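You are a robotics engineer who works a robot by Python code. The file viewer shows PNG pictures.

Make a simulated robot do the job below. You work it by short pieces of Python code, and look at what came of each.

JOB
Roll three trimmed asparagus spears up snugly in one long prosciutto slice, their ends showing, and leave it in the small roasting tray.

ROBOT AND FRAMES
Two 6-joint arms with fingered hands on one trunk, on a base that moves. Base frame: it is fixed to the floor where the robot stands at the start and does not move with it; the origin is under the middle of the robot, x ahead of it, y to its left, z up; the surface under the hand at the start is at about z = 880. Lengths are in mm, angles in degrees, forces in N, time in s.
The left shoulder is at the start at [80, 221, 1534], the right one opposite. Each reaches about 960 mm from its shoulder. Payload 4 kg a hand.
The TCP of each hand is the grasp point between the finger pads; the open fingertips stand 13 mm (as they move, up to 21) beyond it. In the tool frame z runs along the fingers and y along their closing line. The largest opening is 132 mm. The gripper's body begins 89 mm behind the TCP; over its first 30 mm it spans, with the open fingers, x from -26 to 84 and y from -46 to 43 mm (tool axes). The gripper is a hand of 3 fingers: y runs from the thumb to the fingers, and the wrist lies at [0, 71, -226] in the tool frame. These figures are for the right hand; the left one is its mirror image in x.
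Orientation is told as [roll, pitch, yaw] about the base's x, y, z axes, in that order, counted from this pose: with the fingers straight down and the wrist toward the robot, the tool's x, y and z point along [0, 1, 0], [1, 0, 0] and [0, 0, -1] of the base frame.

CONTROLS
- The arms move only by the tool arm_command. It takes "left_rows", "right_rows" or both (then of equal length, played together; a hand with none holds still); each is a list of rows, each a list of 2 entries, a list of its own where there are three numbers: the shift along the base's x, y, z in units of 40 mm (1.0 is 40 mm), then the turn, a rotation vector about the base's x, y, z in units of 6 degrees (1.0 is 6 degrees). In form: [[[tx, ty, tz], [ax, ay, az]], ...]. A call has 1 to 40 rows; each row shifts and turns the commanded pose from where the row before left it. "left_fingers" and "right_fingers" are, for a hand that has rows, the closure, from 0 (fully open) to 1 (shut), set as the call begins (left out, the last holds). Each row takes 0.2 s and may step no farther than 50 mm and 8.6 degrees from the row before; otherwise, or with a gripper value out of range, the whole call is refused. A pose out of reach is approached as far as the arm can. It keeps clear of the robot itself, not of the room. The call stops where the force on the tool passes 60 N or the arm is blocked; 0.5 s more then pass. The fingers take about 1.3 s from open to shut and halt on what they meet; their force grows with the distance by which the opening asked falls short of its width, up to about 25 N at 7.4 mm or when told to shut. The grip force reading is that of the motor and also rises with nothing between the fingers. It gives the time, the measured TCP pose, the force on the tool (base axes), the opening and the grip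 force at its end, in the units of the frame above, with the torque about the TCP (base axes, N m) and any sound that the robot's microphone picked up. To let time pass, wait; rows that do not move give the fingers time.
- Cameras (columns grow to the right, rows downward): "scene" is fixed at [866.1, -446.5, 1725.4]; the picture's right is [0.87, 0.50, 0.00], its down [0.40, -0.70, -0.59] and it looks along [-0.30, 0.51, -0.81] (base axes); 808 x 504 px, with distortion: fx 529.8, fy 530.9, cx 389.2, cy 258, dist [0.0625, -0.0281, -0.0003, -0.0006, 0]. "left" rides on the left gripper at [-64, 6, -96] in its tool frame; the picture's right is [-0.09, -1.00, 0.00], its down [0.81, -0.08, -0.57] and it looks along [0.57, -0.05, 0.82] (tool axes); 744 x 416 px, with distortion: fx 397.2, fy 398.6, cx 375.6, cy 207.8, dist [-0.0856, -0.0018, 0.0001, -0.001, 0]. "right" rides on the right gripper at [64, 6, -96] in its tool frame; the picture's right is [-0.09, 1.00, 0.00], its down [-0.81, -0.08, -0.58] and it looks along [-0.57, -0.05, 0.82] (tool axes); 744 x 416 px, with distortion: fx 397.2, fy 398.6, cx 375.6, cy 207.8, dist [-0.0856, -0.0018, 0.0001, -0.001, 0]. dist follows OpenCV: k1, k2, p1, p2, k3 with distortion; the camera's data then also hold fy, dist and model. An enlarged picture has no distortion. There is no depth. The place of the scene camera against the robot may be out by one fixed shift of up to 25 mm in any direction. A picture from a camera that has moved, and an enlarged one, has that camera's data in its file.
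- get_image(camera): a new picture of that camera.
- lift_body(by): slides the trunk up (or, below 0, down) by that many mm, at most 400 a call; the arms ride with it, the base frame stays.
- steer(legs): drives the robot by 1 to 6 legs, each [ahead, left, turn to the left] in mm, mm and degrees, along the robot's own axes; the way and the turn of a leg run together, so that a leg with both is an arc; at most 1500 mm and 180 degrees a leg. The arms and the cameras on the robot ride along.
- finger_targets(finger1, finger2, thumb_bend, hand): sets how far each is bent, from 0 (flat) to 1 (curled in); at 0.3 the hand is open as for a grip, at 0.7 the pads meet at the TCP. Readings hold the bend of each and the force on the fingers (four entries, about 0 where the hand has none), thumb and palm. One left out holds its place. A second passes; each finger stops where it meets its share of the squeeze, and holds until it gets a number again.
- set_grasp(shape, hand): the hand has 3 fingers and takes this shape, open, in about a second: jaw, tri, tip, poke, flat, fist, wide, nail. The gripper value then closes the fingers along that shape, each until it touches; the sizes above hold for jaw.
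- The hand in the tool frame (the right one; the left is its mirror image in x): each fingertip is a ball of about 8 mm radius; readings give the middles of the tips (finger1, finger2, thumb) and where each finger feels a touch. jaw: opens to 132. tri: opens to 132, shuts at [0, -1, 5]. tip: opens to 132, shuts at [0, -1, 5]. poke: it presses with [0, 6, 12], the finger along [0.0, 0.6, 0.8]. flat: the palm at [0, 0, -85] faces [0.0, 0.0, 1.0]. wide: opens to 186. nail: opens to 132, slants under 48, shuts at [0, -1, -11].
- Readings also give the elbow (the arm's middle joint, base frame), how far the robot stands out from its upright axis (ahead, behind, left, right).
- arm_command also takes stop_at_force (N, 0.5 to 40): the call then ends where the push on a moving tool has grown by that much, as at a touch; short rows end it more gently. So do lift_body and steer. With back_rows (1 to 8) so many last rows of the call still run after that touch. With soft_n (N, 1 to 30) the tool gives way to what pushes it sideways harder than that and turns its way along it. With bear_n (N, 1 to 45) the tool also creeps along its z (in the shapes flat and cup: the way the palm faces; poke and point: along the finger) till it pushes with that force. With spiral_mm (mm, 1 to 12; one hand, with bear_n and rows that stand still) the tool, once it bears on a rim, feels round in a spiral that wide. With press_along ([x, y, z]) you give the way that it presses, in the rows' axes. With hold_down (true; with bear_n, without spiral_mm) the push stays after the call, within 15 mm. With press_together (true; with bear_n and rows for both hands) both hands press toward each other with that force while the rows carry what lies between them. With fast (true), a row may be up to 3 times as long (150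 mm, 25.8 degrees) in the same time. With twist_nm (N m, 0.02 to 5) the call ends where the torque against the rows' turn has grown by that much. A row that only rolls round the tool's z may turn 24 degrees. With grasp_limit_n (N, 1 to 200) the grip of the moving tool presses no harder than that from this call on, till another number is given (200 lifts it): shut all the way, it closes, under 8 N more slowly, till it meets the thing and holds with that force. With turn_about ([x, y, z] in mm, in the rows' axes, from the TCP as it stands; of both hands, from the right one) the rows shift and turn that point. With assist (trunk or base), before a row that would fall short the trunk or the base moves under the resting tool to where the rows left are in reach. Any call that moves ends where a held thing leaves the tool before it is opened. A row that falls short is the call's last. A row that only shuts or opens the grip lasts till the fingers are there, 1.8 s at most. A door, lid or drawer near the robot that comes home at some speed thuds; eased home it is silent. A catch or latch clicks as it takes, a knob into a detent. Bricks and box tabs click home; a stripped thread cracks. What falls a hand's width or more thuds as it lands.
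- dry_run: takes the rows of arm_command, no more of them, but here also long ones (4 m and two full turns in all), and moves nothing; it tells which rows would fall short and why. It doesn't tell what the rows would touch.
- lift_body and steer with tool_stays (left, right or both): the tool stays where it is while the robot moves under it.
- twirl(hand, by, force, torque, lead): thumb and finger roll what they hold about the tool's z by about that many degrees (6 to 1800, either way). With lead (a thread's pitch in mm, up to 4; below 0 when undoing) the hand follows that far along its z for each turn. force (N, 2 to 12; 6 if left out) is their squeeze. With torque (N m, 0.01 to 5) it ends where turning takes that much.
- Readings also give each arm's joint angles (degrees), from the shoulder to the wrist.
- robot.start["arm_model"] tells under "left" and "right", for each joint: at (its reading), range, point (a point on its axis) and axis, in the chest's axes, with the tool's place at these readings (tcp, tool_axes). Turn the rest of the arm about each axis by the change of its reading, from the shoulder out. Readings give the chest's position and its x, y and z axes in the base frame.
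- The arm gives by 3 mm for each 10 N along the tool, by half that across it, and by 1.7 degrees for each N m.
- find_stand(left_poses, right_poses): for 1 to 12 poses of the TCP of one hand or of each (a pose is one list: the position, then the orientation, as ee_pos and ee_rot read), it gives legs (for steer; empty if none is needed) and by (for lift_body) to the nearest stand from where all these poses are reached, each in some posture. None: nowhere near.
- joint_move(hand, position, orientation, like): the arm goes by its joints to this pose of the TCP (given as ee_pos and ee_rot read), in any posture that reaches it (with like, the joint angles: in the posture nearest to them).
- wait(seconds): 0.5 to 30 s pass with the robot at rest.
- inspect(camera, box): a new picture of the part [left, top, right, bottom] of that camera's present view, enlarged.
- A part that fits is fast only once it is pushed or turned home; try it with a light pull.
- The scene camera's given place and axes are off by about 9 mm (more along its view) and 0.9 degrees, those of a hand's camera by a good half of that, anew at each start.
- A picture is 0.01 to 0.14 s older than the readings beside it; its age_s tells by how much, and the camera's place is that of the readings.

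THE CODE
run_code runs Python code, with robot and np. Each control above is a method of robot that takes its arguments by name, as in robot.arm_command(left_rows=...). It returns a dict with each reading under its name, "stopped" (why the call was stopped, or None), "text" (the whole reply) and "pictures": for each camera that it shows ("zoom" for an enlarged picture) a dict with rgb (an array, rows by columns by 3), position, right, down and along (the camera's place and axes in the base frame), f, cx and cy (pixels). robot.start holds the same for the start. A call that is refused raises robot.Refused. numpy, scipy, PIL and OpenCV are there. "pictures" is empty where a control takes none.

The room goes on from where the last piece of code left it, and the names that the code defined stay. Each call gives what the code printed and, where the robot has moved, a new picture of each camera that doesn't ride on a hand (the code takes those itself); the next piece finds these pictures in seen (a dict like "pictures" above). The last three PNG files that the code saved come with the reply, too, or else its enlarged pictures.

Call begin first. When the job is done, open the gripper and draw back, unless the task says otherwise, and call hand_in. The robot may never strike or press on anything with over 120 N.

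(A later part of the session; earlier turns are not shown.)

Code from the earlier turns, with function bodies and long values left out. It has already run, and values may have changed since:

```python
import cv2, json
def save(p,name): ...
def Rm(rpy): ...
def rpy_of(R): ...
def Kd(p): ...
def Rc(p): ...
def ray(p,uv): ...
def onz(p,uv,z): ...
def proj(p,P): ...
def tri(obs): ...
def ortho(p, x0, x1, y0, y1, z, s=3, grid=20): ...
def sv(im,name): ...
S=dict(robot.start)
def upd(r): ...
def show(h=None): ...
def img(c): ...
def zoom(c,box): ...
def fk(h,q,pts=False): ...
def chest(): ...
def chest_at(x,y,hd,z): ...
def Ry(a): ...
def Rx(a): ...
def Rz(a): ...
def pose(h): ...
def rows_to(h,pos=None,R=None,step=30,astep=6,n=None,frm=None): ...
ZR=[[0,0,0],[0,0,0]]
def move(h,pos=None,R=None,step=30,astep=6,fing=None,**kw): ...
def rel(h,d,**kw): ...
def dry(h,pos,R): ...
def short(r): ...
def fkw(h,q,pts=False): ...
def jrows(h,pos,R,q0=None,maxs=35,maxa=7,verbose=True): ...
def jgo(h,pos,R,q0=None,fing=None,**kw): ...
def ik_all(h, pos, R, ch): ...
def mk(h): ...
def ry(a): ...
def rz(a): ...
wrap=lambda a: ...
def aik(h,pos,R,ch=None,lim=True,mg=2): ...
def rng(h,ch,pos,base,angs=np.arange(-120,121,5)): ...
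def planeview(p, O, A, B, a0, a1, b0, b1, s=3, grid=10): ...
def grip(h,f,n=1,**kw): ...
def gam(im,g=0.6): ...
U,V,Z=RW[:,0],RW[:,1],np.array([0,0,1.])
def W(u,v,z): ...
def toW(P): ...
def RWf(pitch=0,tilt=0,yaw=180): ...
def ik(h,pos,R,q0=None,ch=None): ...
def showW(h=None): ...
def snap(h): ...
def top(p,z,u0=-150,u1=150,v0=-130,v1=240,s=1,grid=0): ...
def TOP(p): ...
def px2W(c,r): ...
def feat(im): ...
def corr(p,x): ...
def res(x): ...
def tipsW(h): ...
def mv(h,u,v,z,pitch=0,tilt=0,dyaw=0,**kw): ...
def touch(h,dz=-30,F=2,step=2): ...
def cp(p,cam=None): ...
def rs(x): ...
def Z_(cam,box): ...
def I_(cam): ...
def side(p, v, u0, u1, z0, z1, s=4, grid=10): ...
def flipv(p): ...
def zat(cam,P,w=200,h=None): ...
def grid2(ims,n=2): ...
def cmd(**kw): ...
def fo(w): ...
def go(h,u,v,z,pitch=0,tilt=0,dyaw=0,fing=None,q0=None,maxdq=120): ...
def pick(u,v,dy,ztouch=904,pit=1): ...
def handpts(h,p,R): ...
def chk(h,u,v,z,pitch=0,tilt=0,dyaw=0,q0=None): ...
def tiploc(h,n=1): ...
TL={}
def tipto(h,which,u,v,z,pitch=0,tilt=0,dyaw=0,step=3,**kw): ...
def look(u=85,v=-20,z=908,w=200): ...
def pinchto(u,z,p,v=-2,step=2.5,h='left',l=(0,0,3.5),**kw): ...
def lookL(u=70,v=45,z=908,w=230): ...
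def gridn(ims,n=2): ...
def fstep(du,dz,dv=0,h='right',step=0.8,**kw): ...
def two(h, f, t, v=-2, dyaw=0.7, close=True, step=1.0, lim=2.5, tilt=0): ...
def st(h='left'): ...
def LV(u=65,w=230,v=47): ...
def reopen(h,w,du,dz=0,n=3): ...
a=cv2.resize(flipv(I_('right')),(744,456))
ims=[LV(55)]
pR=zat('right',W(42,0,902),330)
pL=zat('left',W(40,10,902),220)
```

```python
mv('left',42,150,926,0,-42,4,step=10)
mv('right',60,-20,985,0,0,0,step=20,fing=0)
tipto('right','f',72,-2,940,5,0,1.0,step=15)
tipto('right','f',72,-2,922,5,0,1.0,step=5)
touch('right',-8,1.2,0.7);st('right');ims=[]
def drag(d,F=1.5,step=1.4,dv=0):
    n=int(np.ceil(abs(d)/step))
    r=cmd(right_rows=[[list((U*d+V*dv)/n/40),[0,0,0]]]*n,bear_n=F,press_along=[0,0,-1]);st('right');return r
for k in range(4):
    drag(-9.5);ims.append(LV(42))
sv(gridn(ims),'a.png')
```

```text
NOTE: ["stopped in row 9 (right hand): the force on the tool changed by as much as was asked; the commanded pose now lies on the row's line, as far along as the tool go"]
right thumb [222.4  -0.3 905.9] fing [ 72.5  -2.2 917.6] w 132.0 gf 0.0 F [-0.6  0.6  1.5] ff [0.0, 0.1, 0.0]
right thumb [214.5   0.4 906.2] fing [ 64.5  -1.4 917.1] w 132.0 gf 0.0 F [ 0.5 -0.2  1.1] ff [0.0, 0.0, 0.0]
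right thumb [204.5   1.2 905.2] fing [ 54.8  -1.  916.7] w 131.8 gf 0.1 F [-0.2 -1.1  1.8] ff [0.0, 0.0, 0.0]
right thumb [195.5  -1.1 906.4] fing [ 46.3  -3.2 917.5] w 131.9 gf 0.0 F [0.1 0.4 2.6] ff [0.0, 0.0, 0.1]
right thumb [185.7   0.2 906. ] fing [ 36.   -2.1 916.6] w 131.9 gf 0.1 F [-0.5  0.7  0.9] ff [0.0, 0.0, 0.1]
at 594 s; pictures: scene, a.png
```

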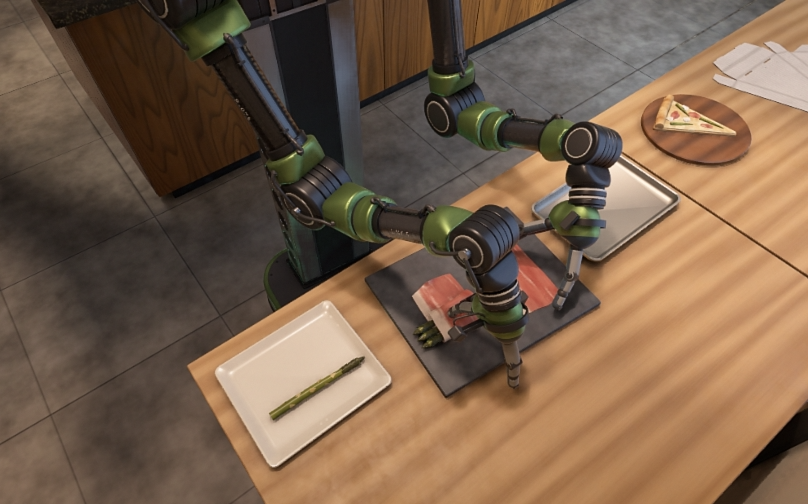

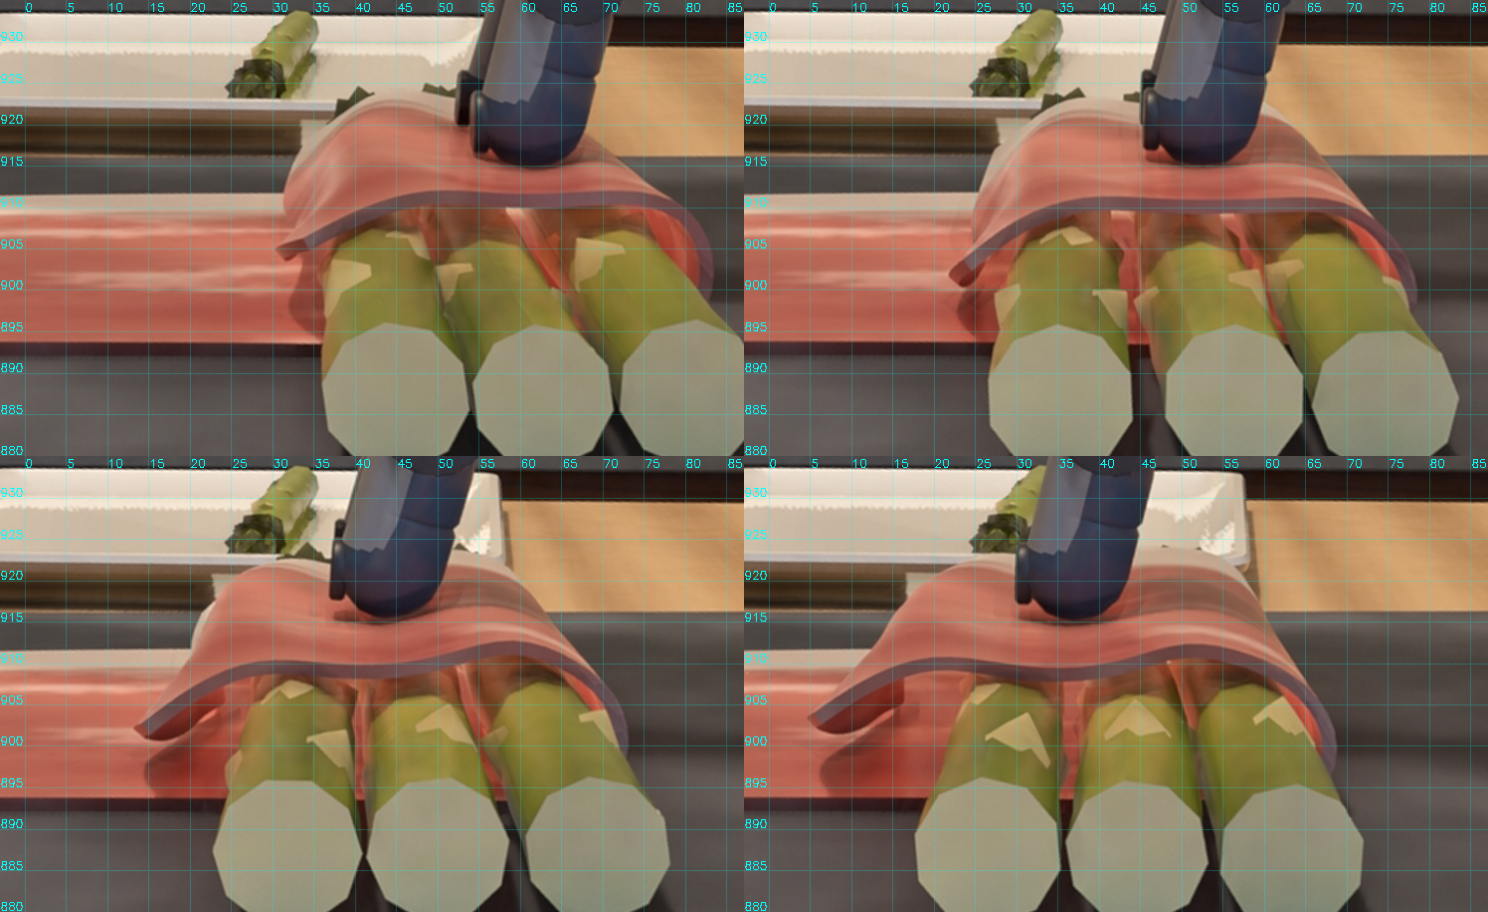

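```python
drag(-9);drag(-9)
rel('right',[0,0,25],step=5)
mv('left',30,150,926,0,-42,4,step=10)
ims=[LV(28)]
two('right',(2,950),(72,950),step=12,dyaw=1.0)
ims.append(cv2.resize(top(I_('right'),908,-50,90,-114,114,s=3.26,grid=10),(744,456)))
two('right',(3,918),(70,916),step=6,dyaw=1.0);st('right');ims.append(LV(28))
sv(gridn(ims),'a.png')
```

```text
right thumb [176.3  -0.3 905.6] fing [ 26.9  -2.5 916.9] w 131.9 gf 0.1 F [ 0.1 -0.3  2.1] ff [0.0, 0.1, 0.0]
right thumb [167.9  -0.5 905.8] fing [ 18.5  -2.7 916.8] w 132.2 gf 0.1 F [ 0.2 -0.6  1.7] ff [0.1, 0.0, 0.0]
right thumb [ 69.6   0.1 915.1] fing [  3.4  -0.4 916.7] w 50.0 gf 0.1 F [-0.6  0.1  0.7] ff [0.0, 0.0, 0.1]
at 606 s; pictures: scene, a.png
```

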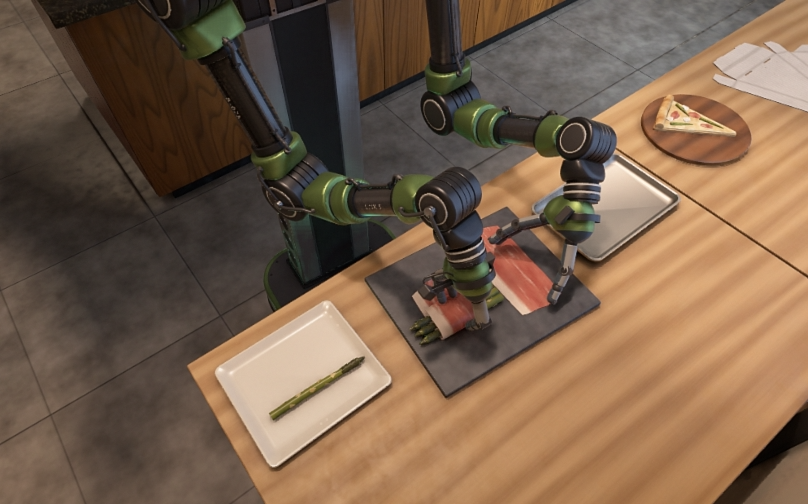

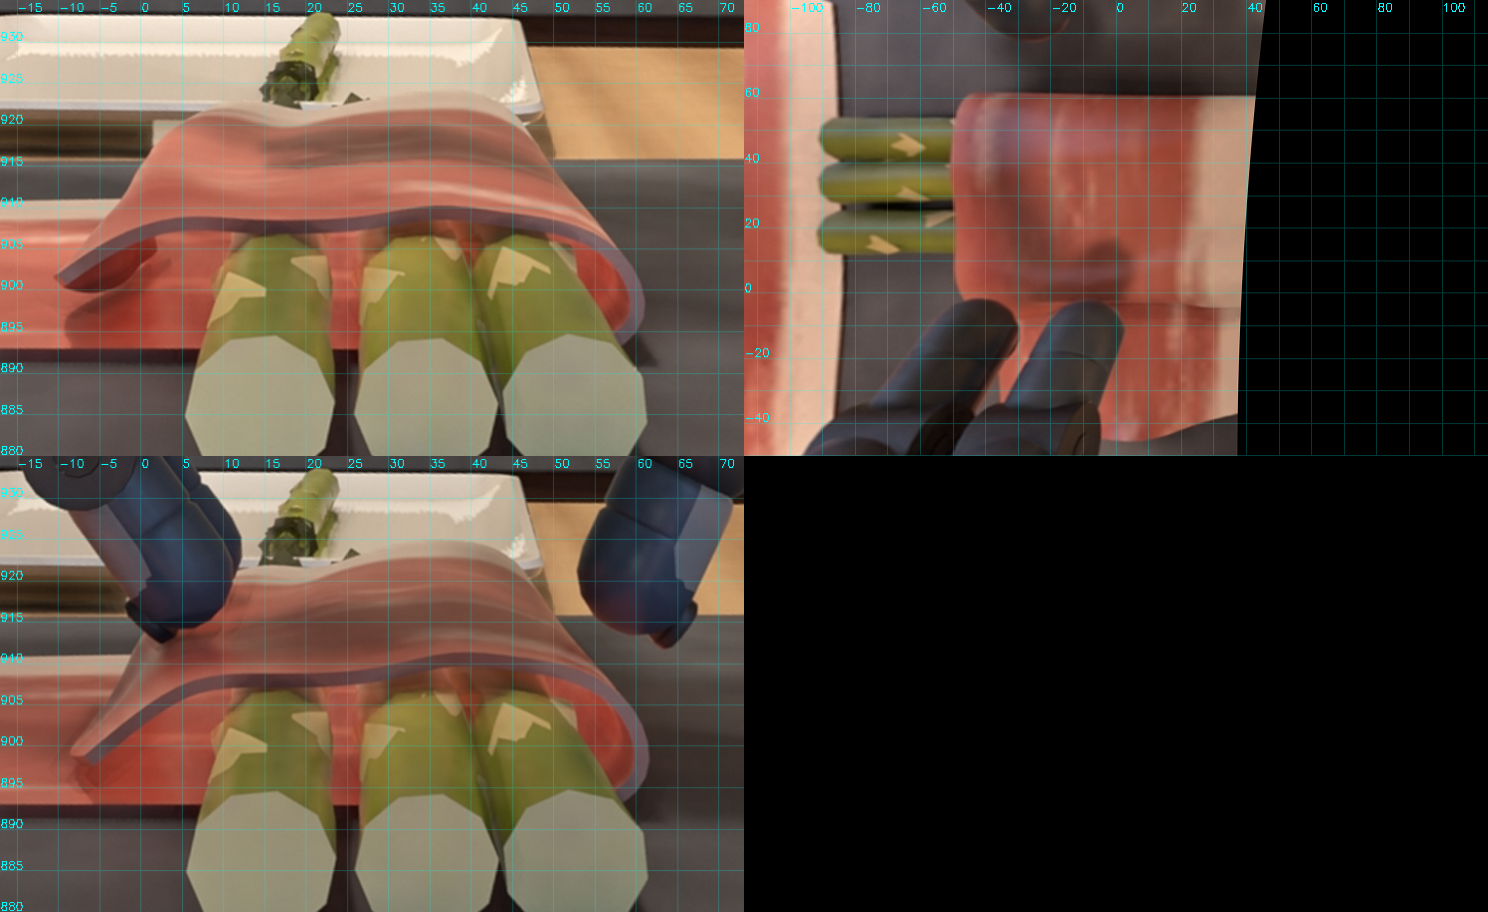

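```python
rel('right',[0,0,6],step=2)
mv('left',-25,140,928,0,-42,28,step=10)
pL=zat('left',W(5,10,902),170);a=flipv(pL)
mv('left',0,150,924,0,-46,6,step=10)
pL=zat('left',W(8,0,902),150);b=cv2.resize(side(pL,0,-25,45,885,925,s=10.6,grid=5),(744,424))
sv(np.vstack([a,b]),'a.png')
```

```text
at 611 s; pictures: scene, a.png
```

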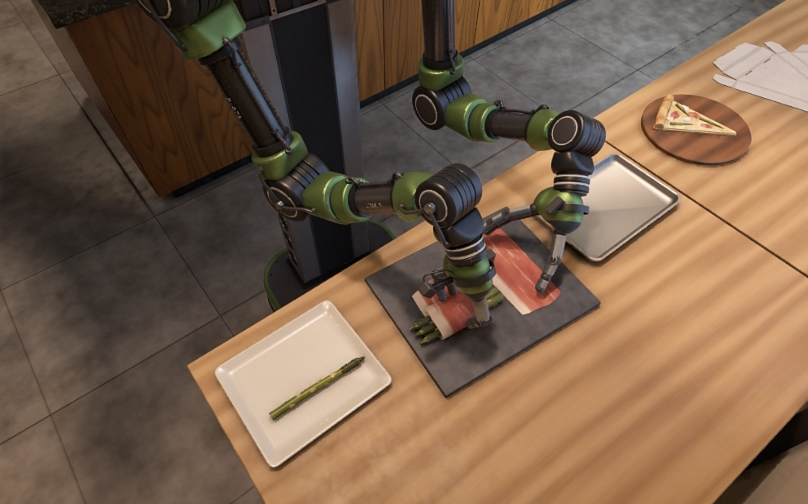

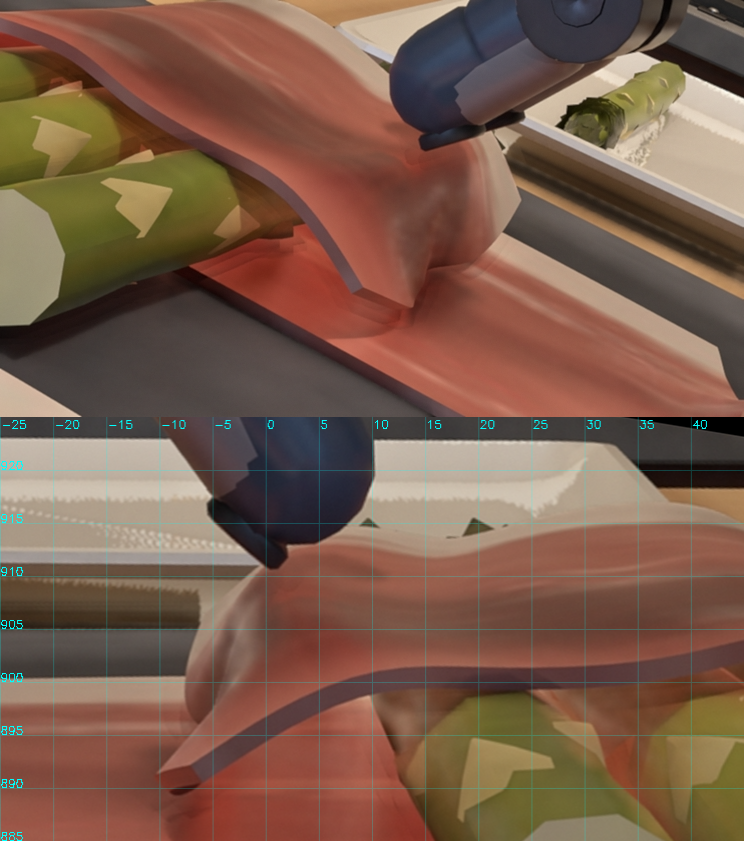

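```python
rel('right',[0,0,18],step=6)
mv('left',-25,145,928,0,-42,28,step=10)
grip('right',fo(45),2);TL['right']=tiploc('right')
def OB(u=5,w=190): return cv2.resize(flipv(zat('left',W(u,10,902),w)),(744,416))
tipto('right','f',-24,26,935,-25,0,1,step=10)
tipto('right','f',-24,26,911,-25,0,1,step=6)
touch('right',-9,1.2,0.7);st('right')
rel('right',0.4*Z)
ims=[OB()]
fstep(11,0,step=1.2);ims.append(OB())
fstep(10,0,step=1.2);ims.append(OB())
fstep(-14,3,step=2);ims.append(OB())
sv(gridn(ims),'a.png')
```

```text
right thumb [ 31.4  28.8 930. ] fing [-24.9  27.  903.6] w 44.6 gf 0.0 F [0.8 0.6 1.3] ff [0.0, 0.1, 0.0]
fing [-15.4  28.2 902.7] F [-0.5 -1.   0.3] ff [0.0, 0.0]
fing [ -3.4  27.7 903. ] F [ 0.4  0.1 -0.5] ff [0.0, 0.1]
fing [-17.1  27.8 906. ] F [-0.   0.2  0.6] ff [0.0, 0.1]
at 628 s; pictures: scene, a.png
```

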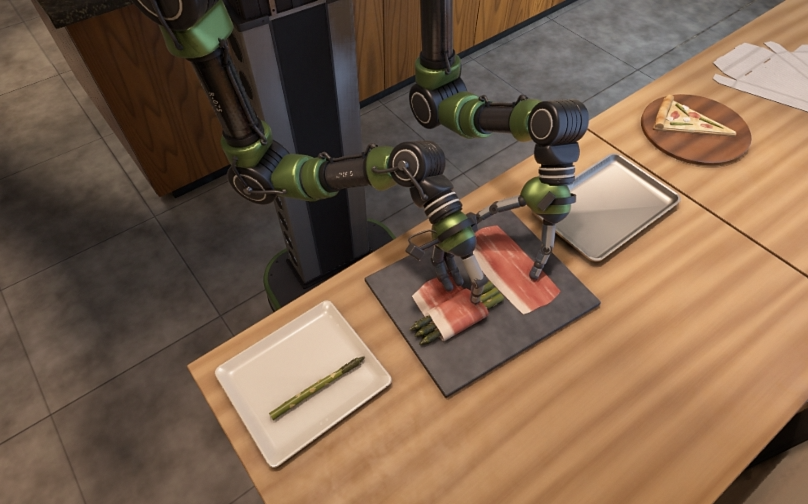

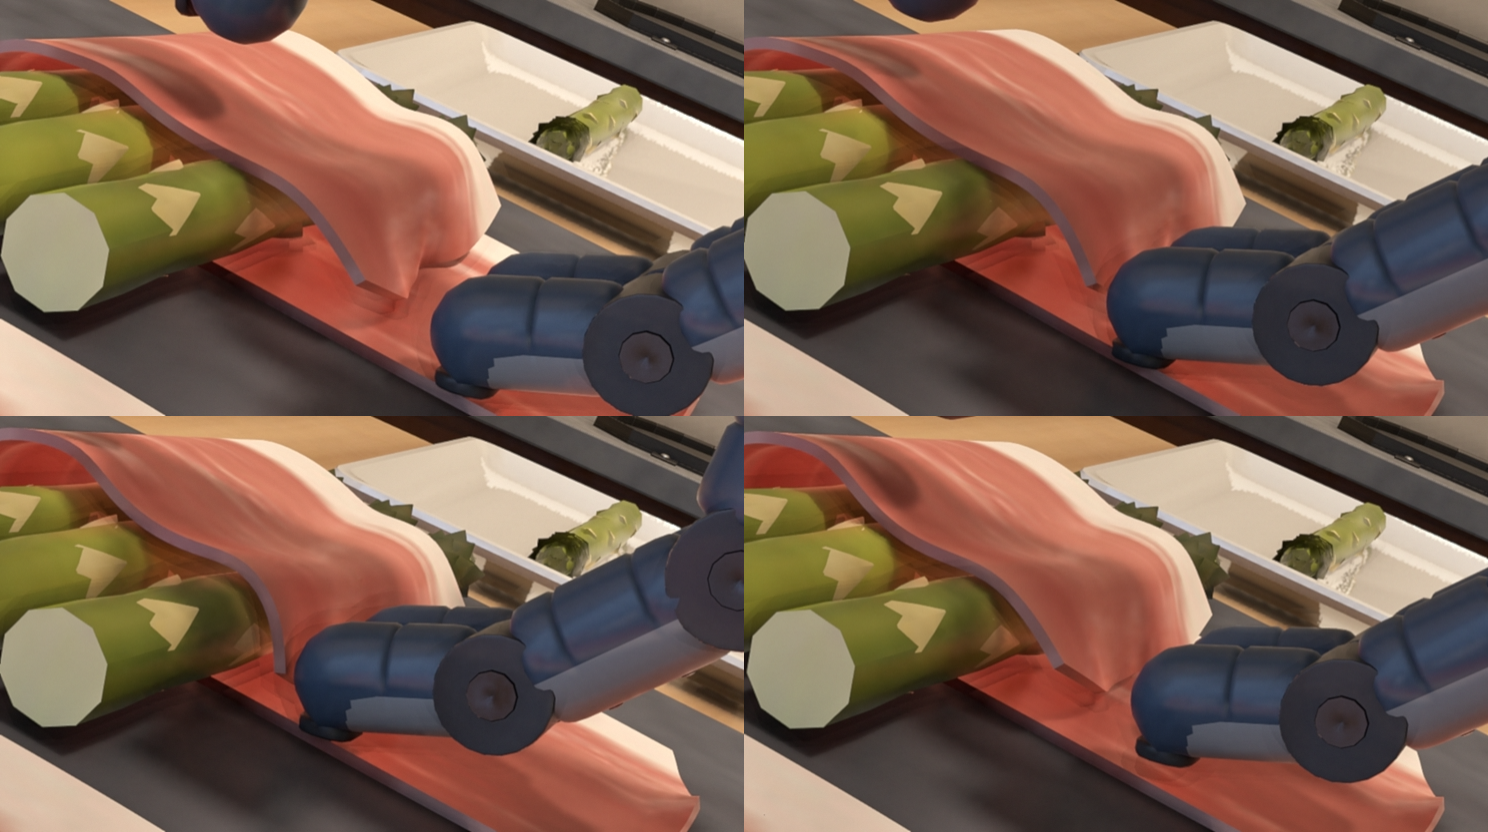

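```python
rel('right',[0,0,30],step=6)
mv('right',60,0,960,0,0,1,step=12,fing=0);TL['right']=tiploc('right')
tipto('right','f',24,2,935,5,0,1.0,step=12)
tipto('right','f',24,2,923,5,0,1.0,step=5)
touch('right',-9,1.2,0.7);st('right');ims=[OB()]
for k in range(3):
    drag(-7);ims.append(OB())
sv(gridn(ims),'a.png')
```

```text
NOTE: ["stopped in row 12 (right hand): the force on the tool changed by as much as was asked; the commanded pose now lies on the row's line, as far along as the tool g"]
right thumb [172.4   3.  904.1] fing [ 21.9   0.2 916.9] w 131.5 gf 0.1 F [0.9 1.1 0.7] ff [0.1, 0.1, 0.1]
right thumb [167.2   3.9 905.2] fing [ 16.7   1.4 918. ] w 131.8 gf 0.1 F [ 0.1 -0.4  2.9] ff [0.1, 0.0, 0.1]
right thumb [161.9   3.5 905.7] fing [ 11.7   0.9 918.2] w 131.6 gf 0.0 F [-0.1 -0.2  1.5] ff [0.0, 0.0, 0.1]
right thumb [152.4   3.4 904.9] fing [  1.8   1.  917. ] w 131.3 gf 0.0 F [-0.3 -0.1  1.9] ff [0.0, 0.0, 0.0]
at 642 s; pictures: scene, a.png
```

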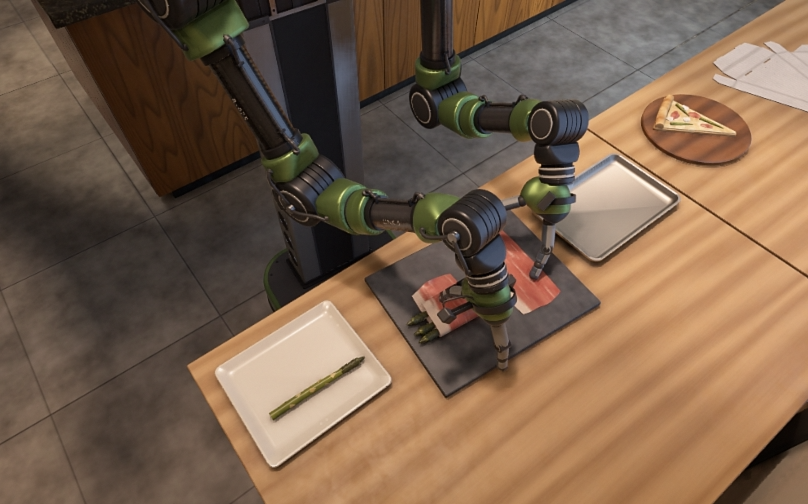

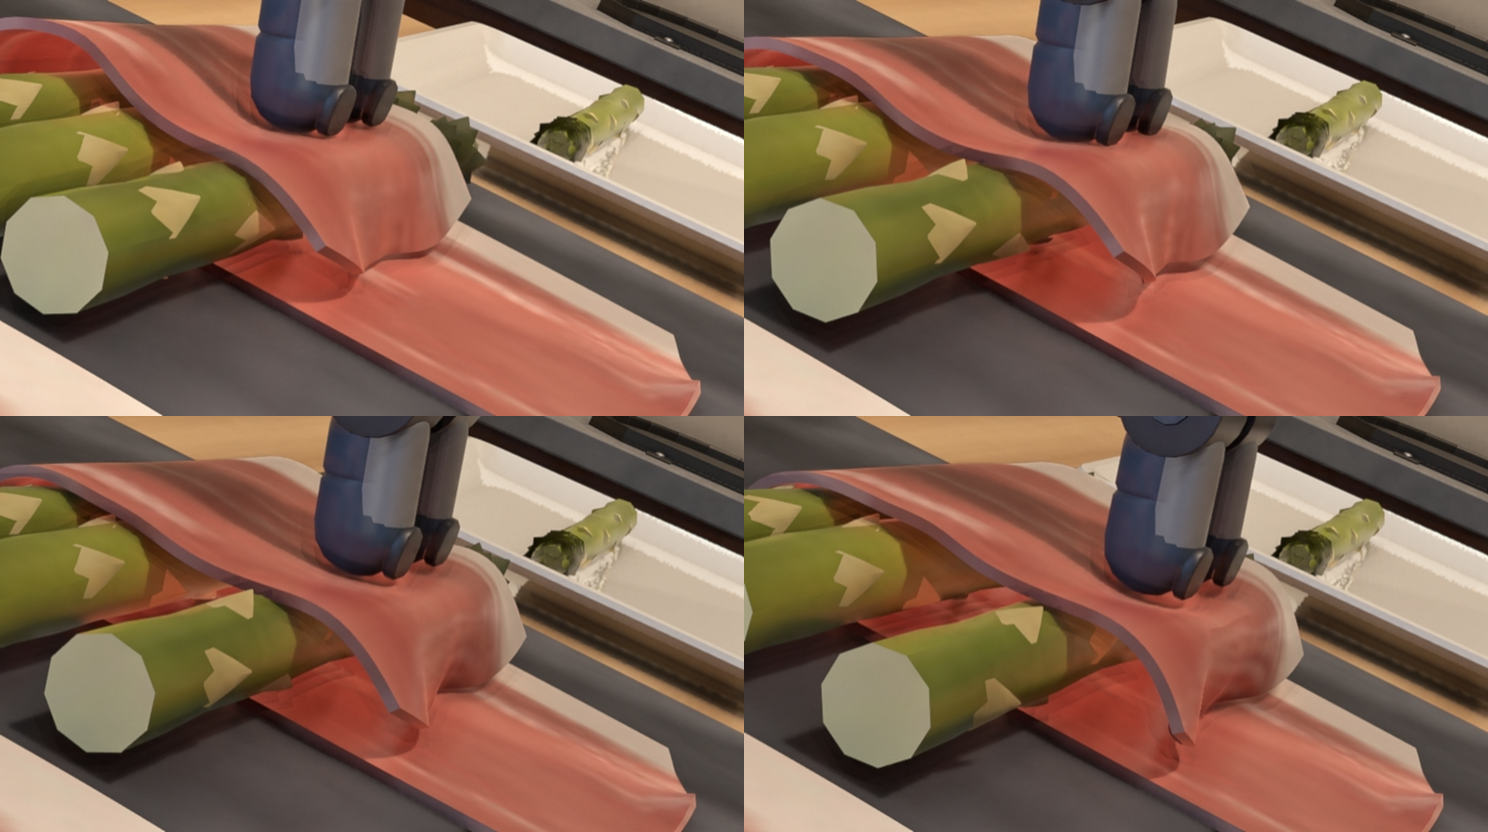

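```python
mv('left',15,150,925,0,-44,5,step=10)
ims=[LV(22)]
rel('right',[0,0,8],step=2);ims.append(LV(22))
ims.append(cv2.resize(top(Z_('scene',[380,250,540,380]),903,-70,90,-130,130,s=2.85,grid=10),(744,456)))
ims.append(cv2.resize(flipv(I_('right')),(744,456)))
sv(gridn(ims),'a.png')
```

```text
at 645 s; pictures: scene, a.png
```

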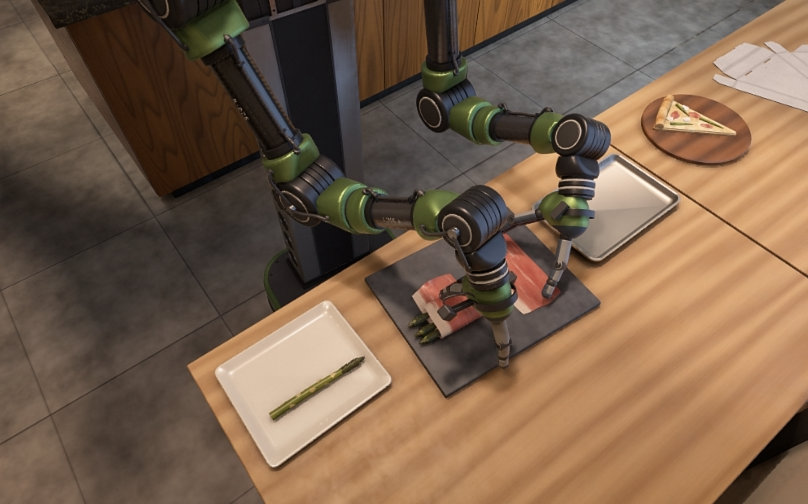

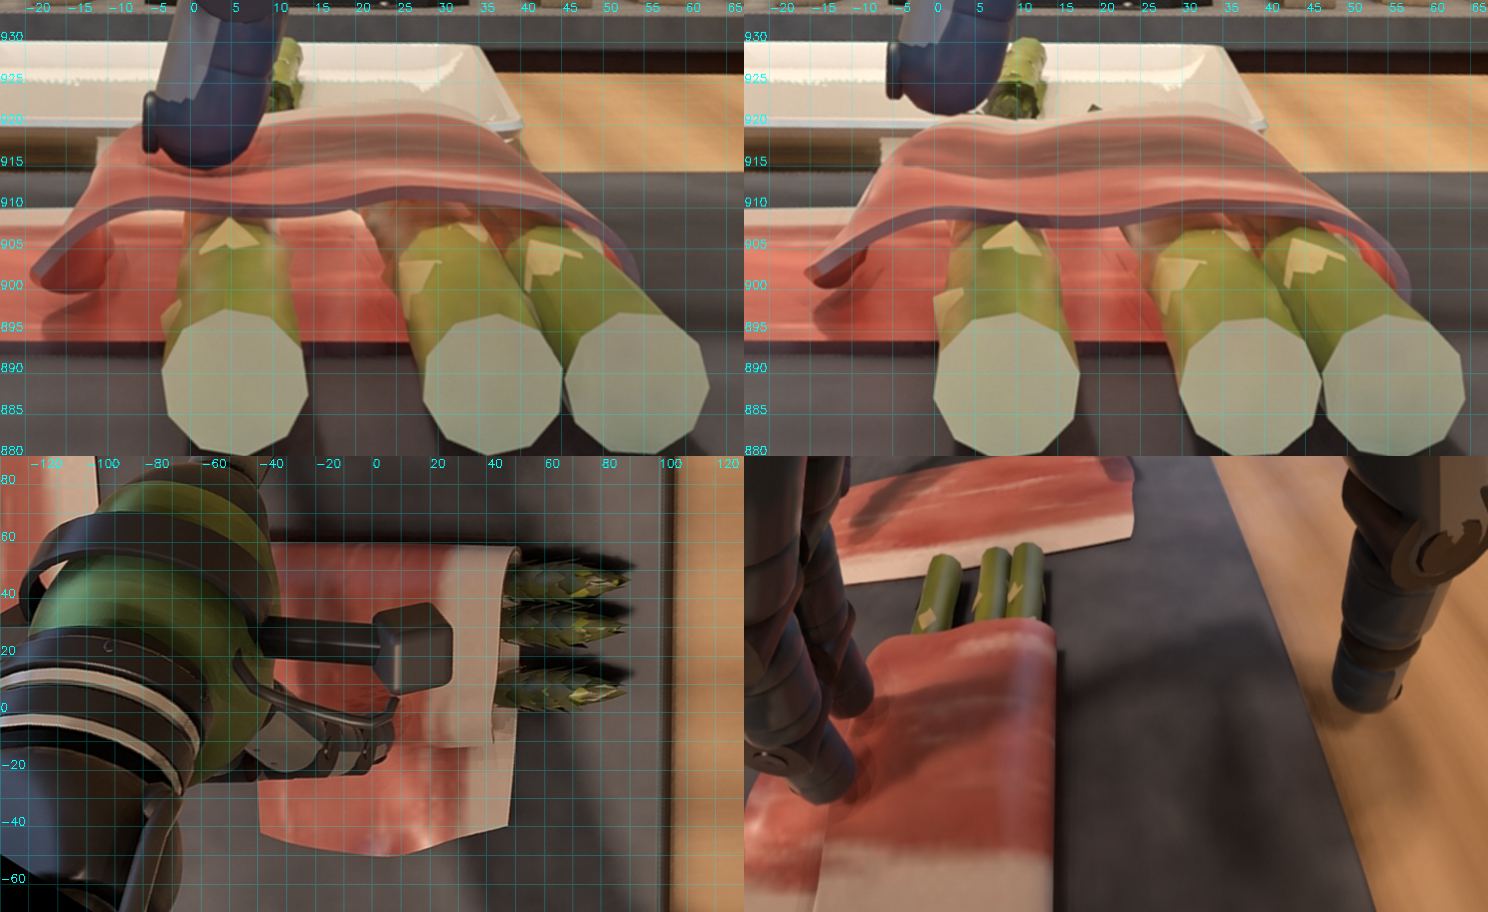

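```python
rel('right',[0,0,12],step=4)
mv('left',2,150,925,0,-44,5,step=10)
two('right',(-8,940),(22,940),step=12,dyaw=1.0,v=0)
two('right',(-8,924),(22,923),step=5,dyaw=1.0,v=0);st('right')
ims=[LV(12)]
for f,t in [((-10,919),(22,919)),((-14,915),(21,916)),((-18,911),(20,914))]:
    two('right',f,t,dyaw=1.0,v=0);st('right');ims.append(LV(12))
sv(gridn(ims),'a.png')
```

```text
right thumb [ 24.    3.4 924.4] fing [ -6.7   2.6 925. ] w 12.8 gf 0.1 F [-0.  -0.1 -0.1] ff [0.0, 0.1, 0.0]
right thumb [ 20.8   0.4 919. ] fing [-11.7  -0.6 919.4] w 14.2 gf 0.0 F [-0.9  0.6  0.3] ff [0.2, 0.1, 0.1]
right thumb [ 23.1   0.6 916.1] fing [-12.7  -0.3 913.9] w 17.8 gf 0.0 F [-1.2  0.6  0.4] ff [0.1, 0.0, 0.0]
right thumb [ 20.6   0.9 915.4] fing [-18.    0.3 911.6] w 20.1 gf 0.1 F [ 0.3 -1.1  2.5] ff [0.0, 0.1, 0.1]
at 660 s; pictures: scene, a.png
```

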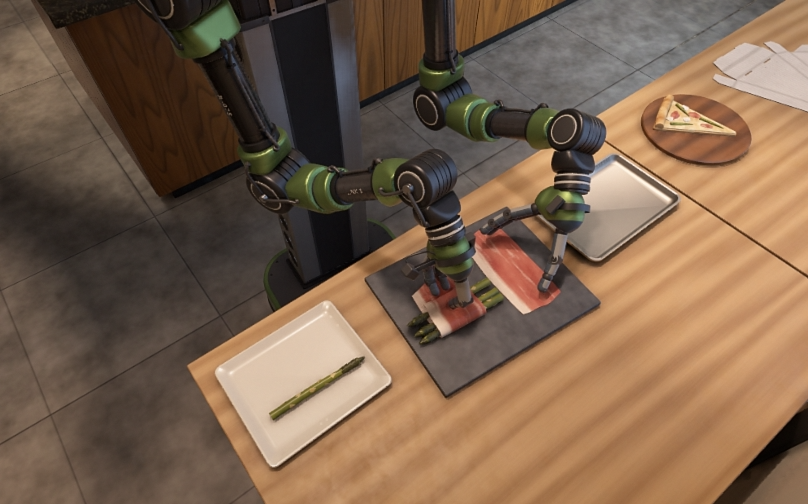

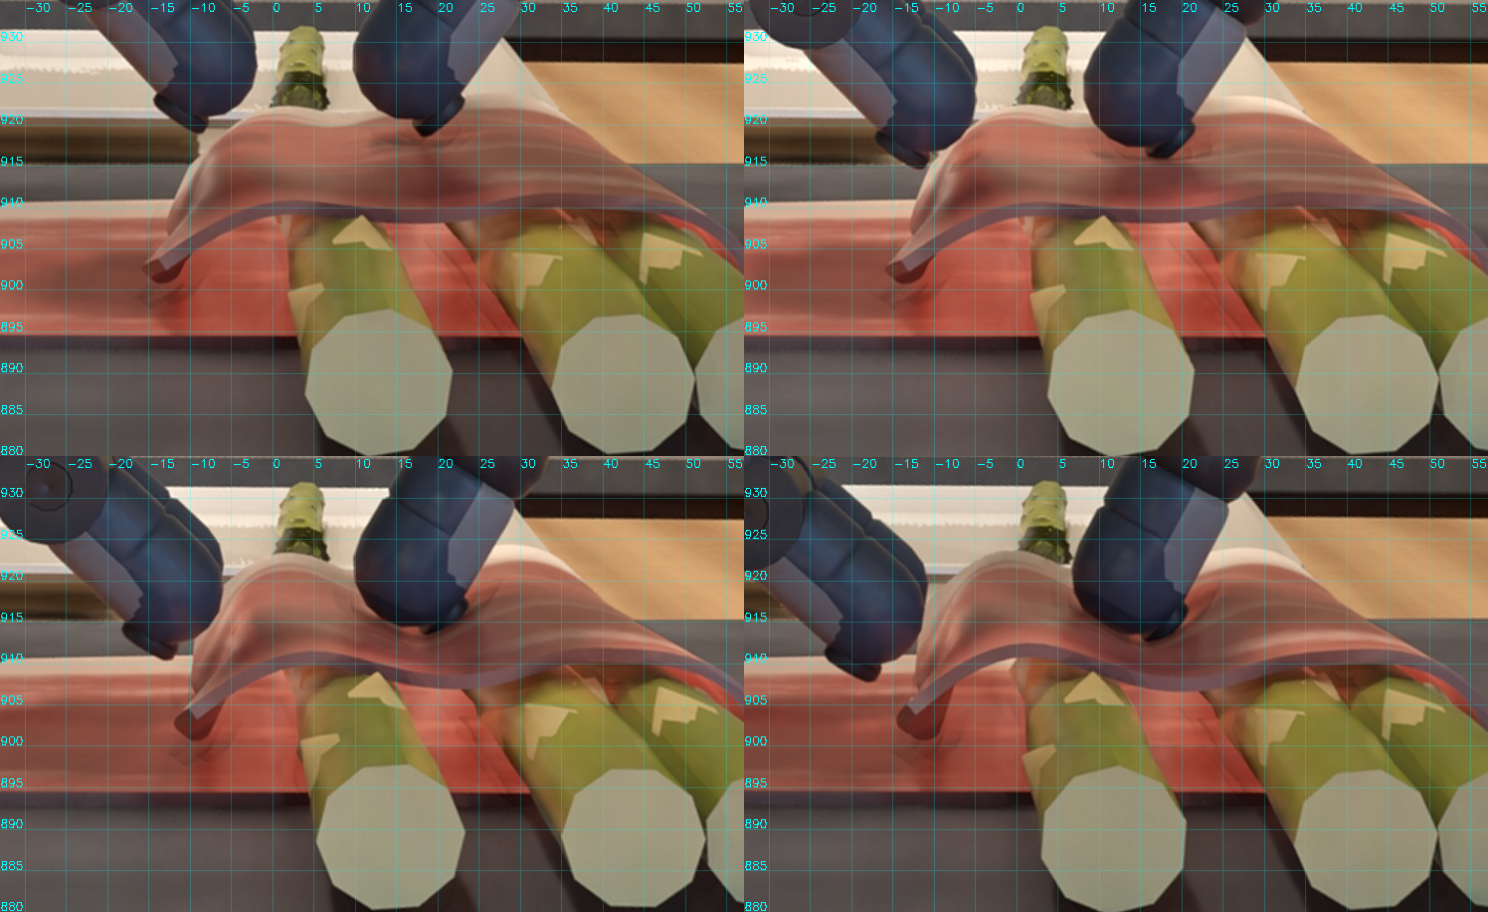

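```python
rel('right',[0,0,28],step=5)
pL=zat('left',W(25,75,902),260)
a=cv2.resize(side(pL,88,-25,65,880,935,s=8.3,grid=5),(744,456))
mv('right',-20,-60,975,-40,0,0,step=15,fing=fo(45))
mv('left',10,120,975,0,-20,5,step=15)
mv('left',10,68,945,0,0,0,step=12,fing=fo(24));showW()
pL=I_('left');b=cv2.resize(top(pL,901,-35,65,-40,123,s=4.56,grid=10),(744,456))
c=cv2.resize(top(Z_('scene',[380,250,540,380]),903,-70,90,-130,130,s=2.85,grid=10),(744,456))
sv(gridn([a,b,c,cv2.resize(flipv(I_('right')),(744,456))]),'a.png')
```

```text
left W [ 11.5  68.2 945.3] pitch,tilt,dyaw [ 0.1 -0.1  0.2] F [0.4 0.5 0.4] w 29.2 gf 1.3 ff [0.0, 0.0, 0.0, 0.0, 0.0, 0.1] J [ -25.6   13.7  114.8  -16.   -91.4 -160.2]
right W [-21.5 -60.4 975.8] pitch,tilt,dyaw [-40.4   0.    0.2] F [0.4 0.2 0.5] w 44.3 gf 0.0 ff [0.0, 0.0, 0.0, 0.1, 0.1, 0.0] J [ -31.7  -16.2  134.4  -43.7  -48.7 -142.1]
at 667 s; pictures: scene, a.png
```

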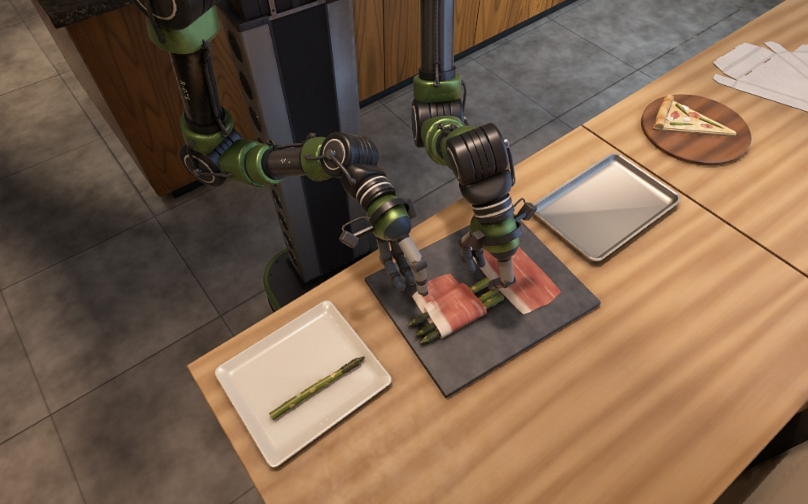

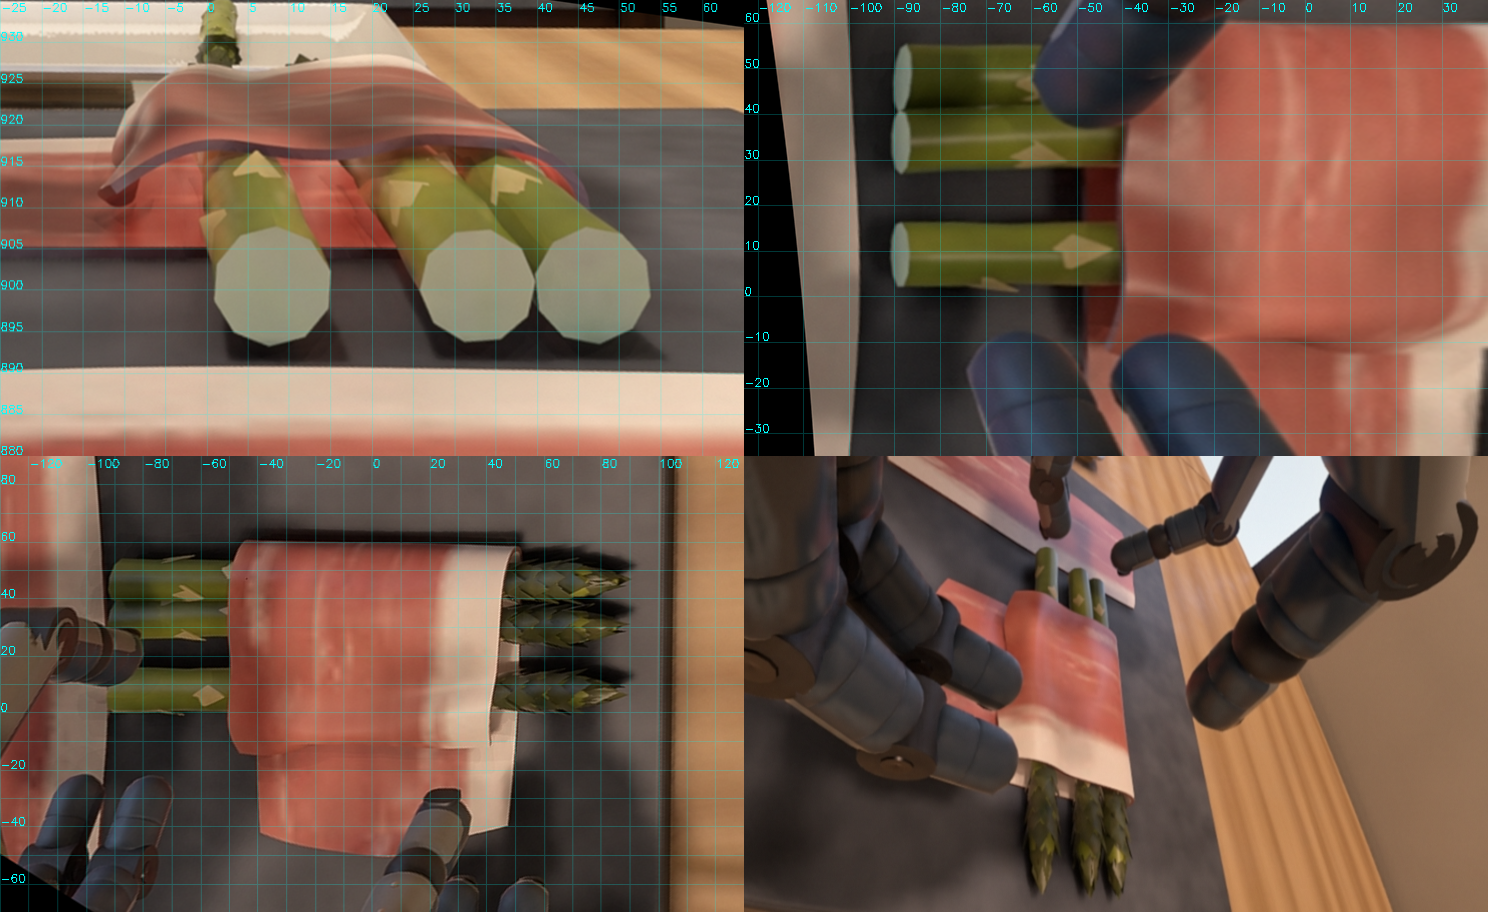

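```python
grip('left',fo(18),3)
mv('left',3.5,68,920,1,0,0,step=6)
mv('left',3.5,68,913,1,0,0,step=2);st('left')
touch('left',-8,2,0.7);st('left')
a=flipv(I_('left'))
rel('left',0.3*Z)
cmd(left_rows=[ZR]*5,left_fingers=1.0,grasp_limit_n=7);st('left')
b=flipv(I_('left'))
rel('left',12*Z,step=2);st('left')
mv('right',-25,-110,945,-10,25,-25,step=12,fing=fo(100));showW('right')
sv(grid2([a,b,flipv(I_('left')),flipv(zat('right',W(5,0,908),330))]),'a.png')
```

```text
left thumb [ 21.3  69.1 908.2] fing [-14.3  68.9 908.1] w 18.1 gf 0.1 F [ 0.6 -0.  -0.2] ff [0.0, 0.1, 0.0]
NOTE: ["stopped in row 12 (left hand): the force on the tool changed by as much as was asked; the commanded pose now lies on the row's line, as far along as the tool go"]
left thumb [ 21.9  68.9 904.5] fing [-13.6  68.7 904.4] w 18.3 gf 0.1 F [ 0.1 -0.3  1.1] ff [0.0, 0.0, 0.4]
left thumb [ 18.6  68.9 904.9] fing [ -9.3  68.  904.5] w 10.1 gf 7.0 F [0.3 0.4 0.2] ff [4.3, 3.3, 7.7]
left thumb [ 17.7  69.2 914.6] fing [-10.2  68.3 914.2] w 10.0 gf 6.7 F [-0.5  0.2  0.7] ff [4.2, 3.1, 7.3]
right W [ -24.6 -110.1  946.3] pitch,tilt,dyaw [-10.3  25.1 -24.9] F [-0.4  0.6 -0.8] w 100.9 gf 0.1 ff [0.0, 0.0, 0.0, 0.0, 0.0, 0.1] J [  -2.6   -3.5  131.6    2.6  -81.8 -143.9]
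at 681 s; pictures: scene, a.png
```

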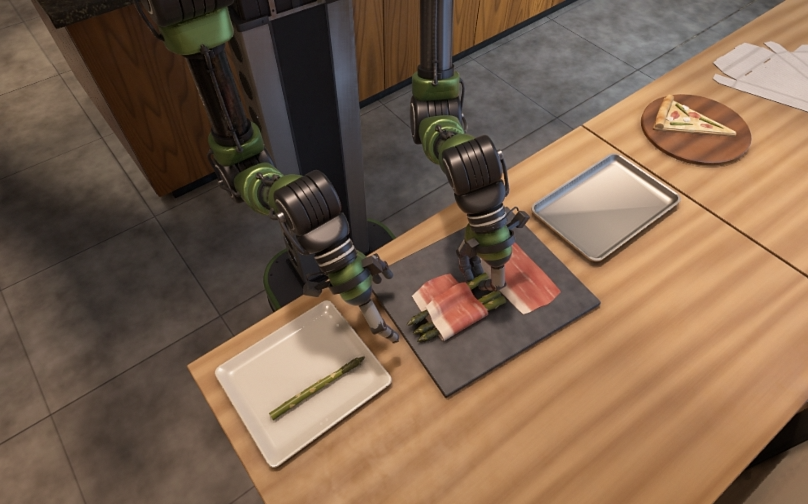

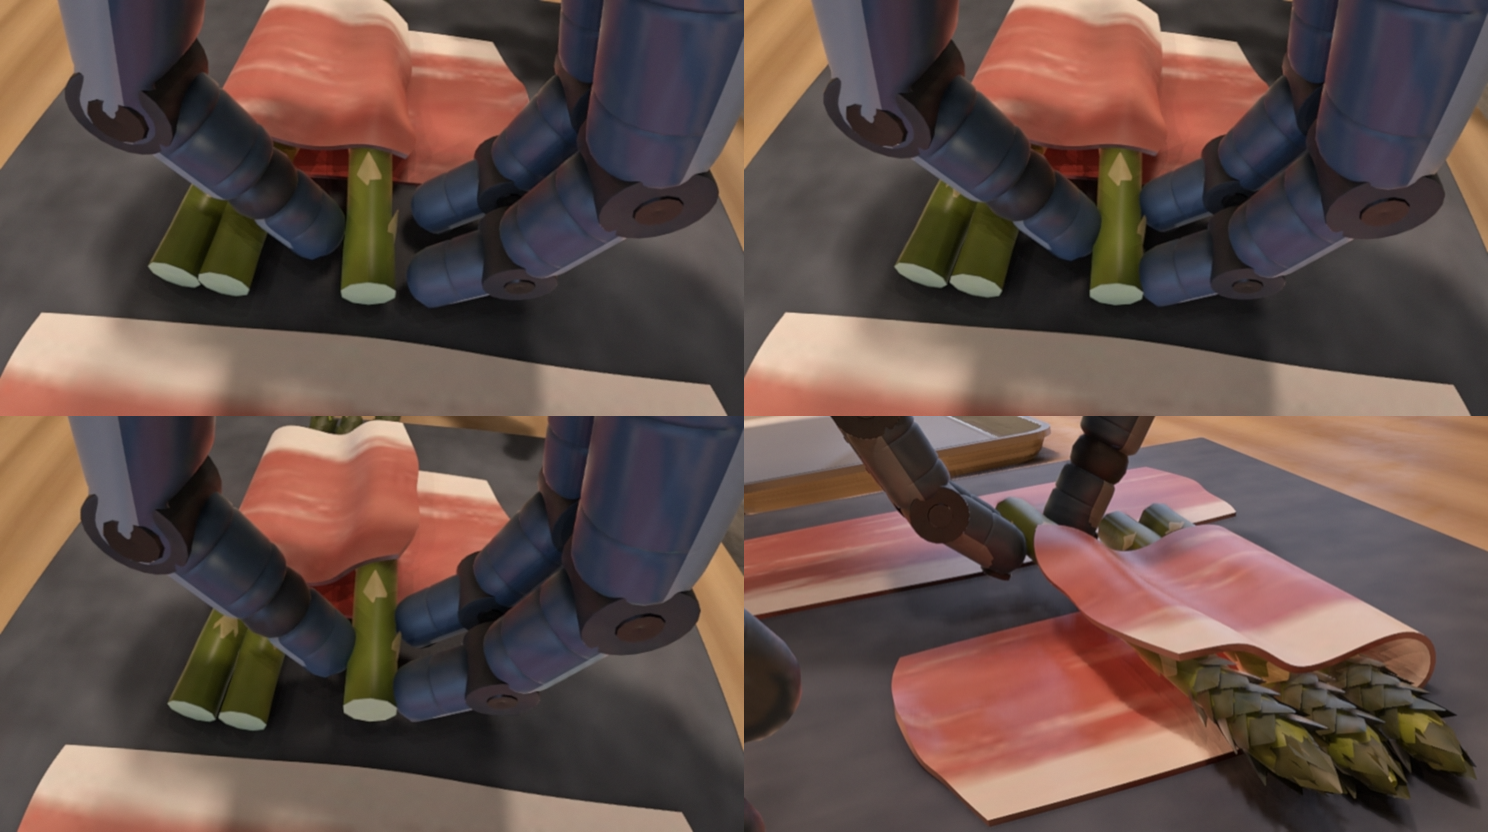

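```python
import inspect as _ins
st('left'); st('right')
p=Z_('scene',[380,250,540,380]); pr=I_('right'); pl=I_('left')
from PIL import Image
Image.fromarray(p['rgb']).save('a.png');Image.fromarray(pr['rgb']).save('b.png');Image.fromarray(pl['rgb']).save('c.png')
```

```text
left thumb [ 17.7  69.2 914.7] fing [-10.2  68.3 914.3] w 9.0 gf 6.7 F [-0.6 -0.2  0.4] ff [3.9, 2.8, 6.8]
right thumb [  31.3 -130.8  942. ] fing [-77.4 -86.2 942.8] w 100.9 gf 0.1 F [-0.4  0.6 -0.8] ff [0.0, 0.0, 0.0]
at 681 s; pictures: a.png, b.png, c.png
```

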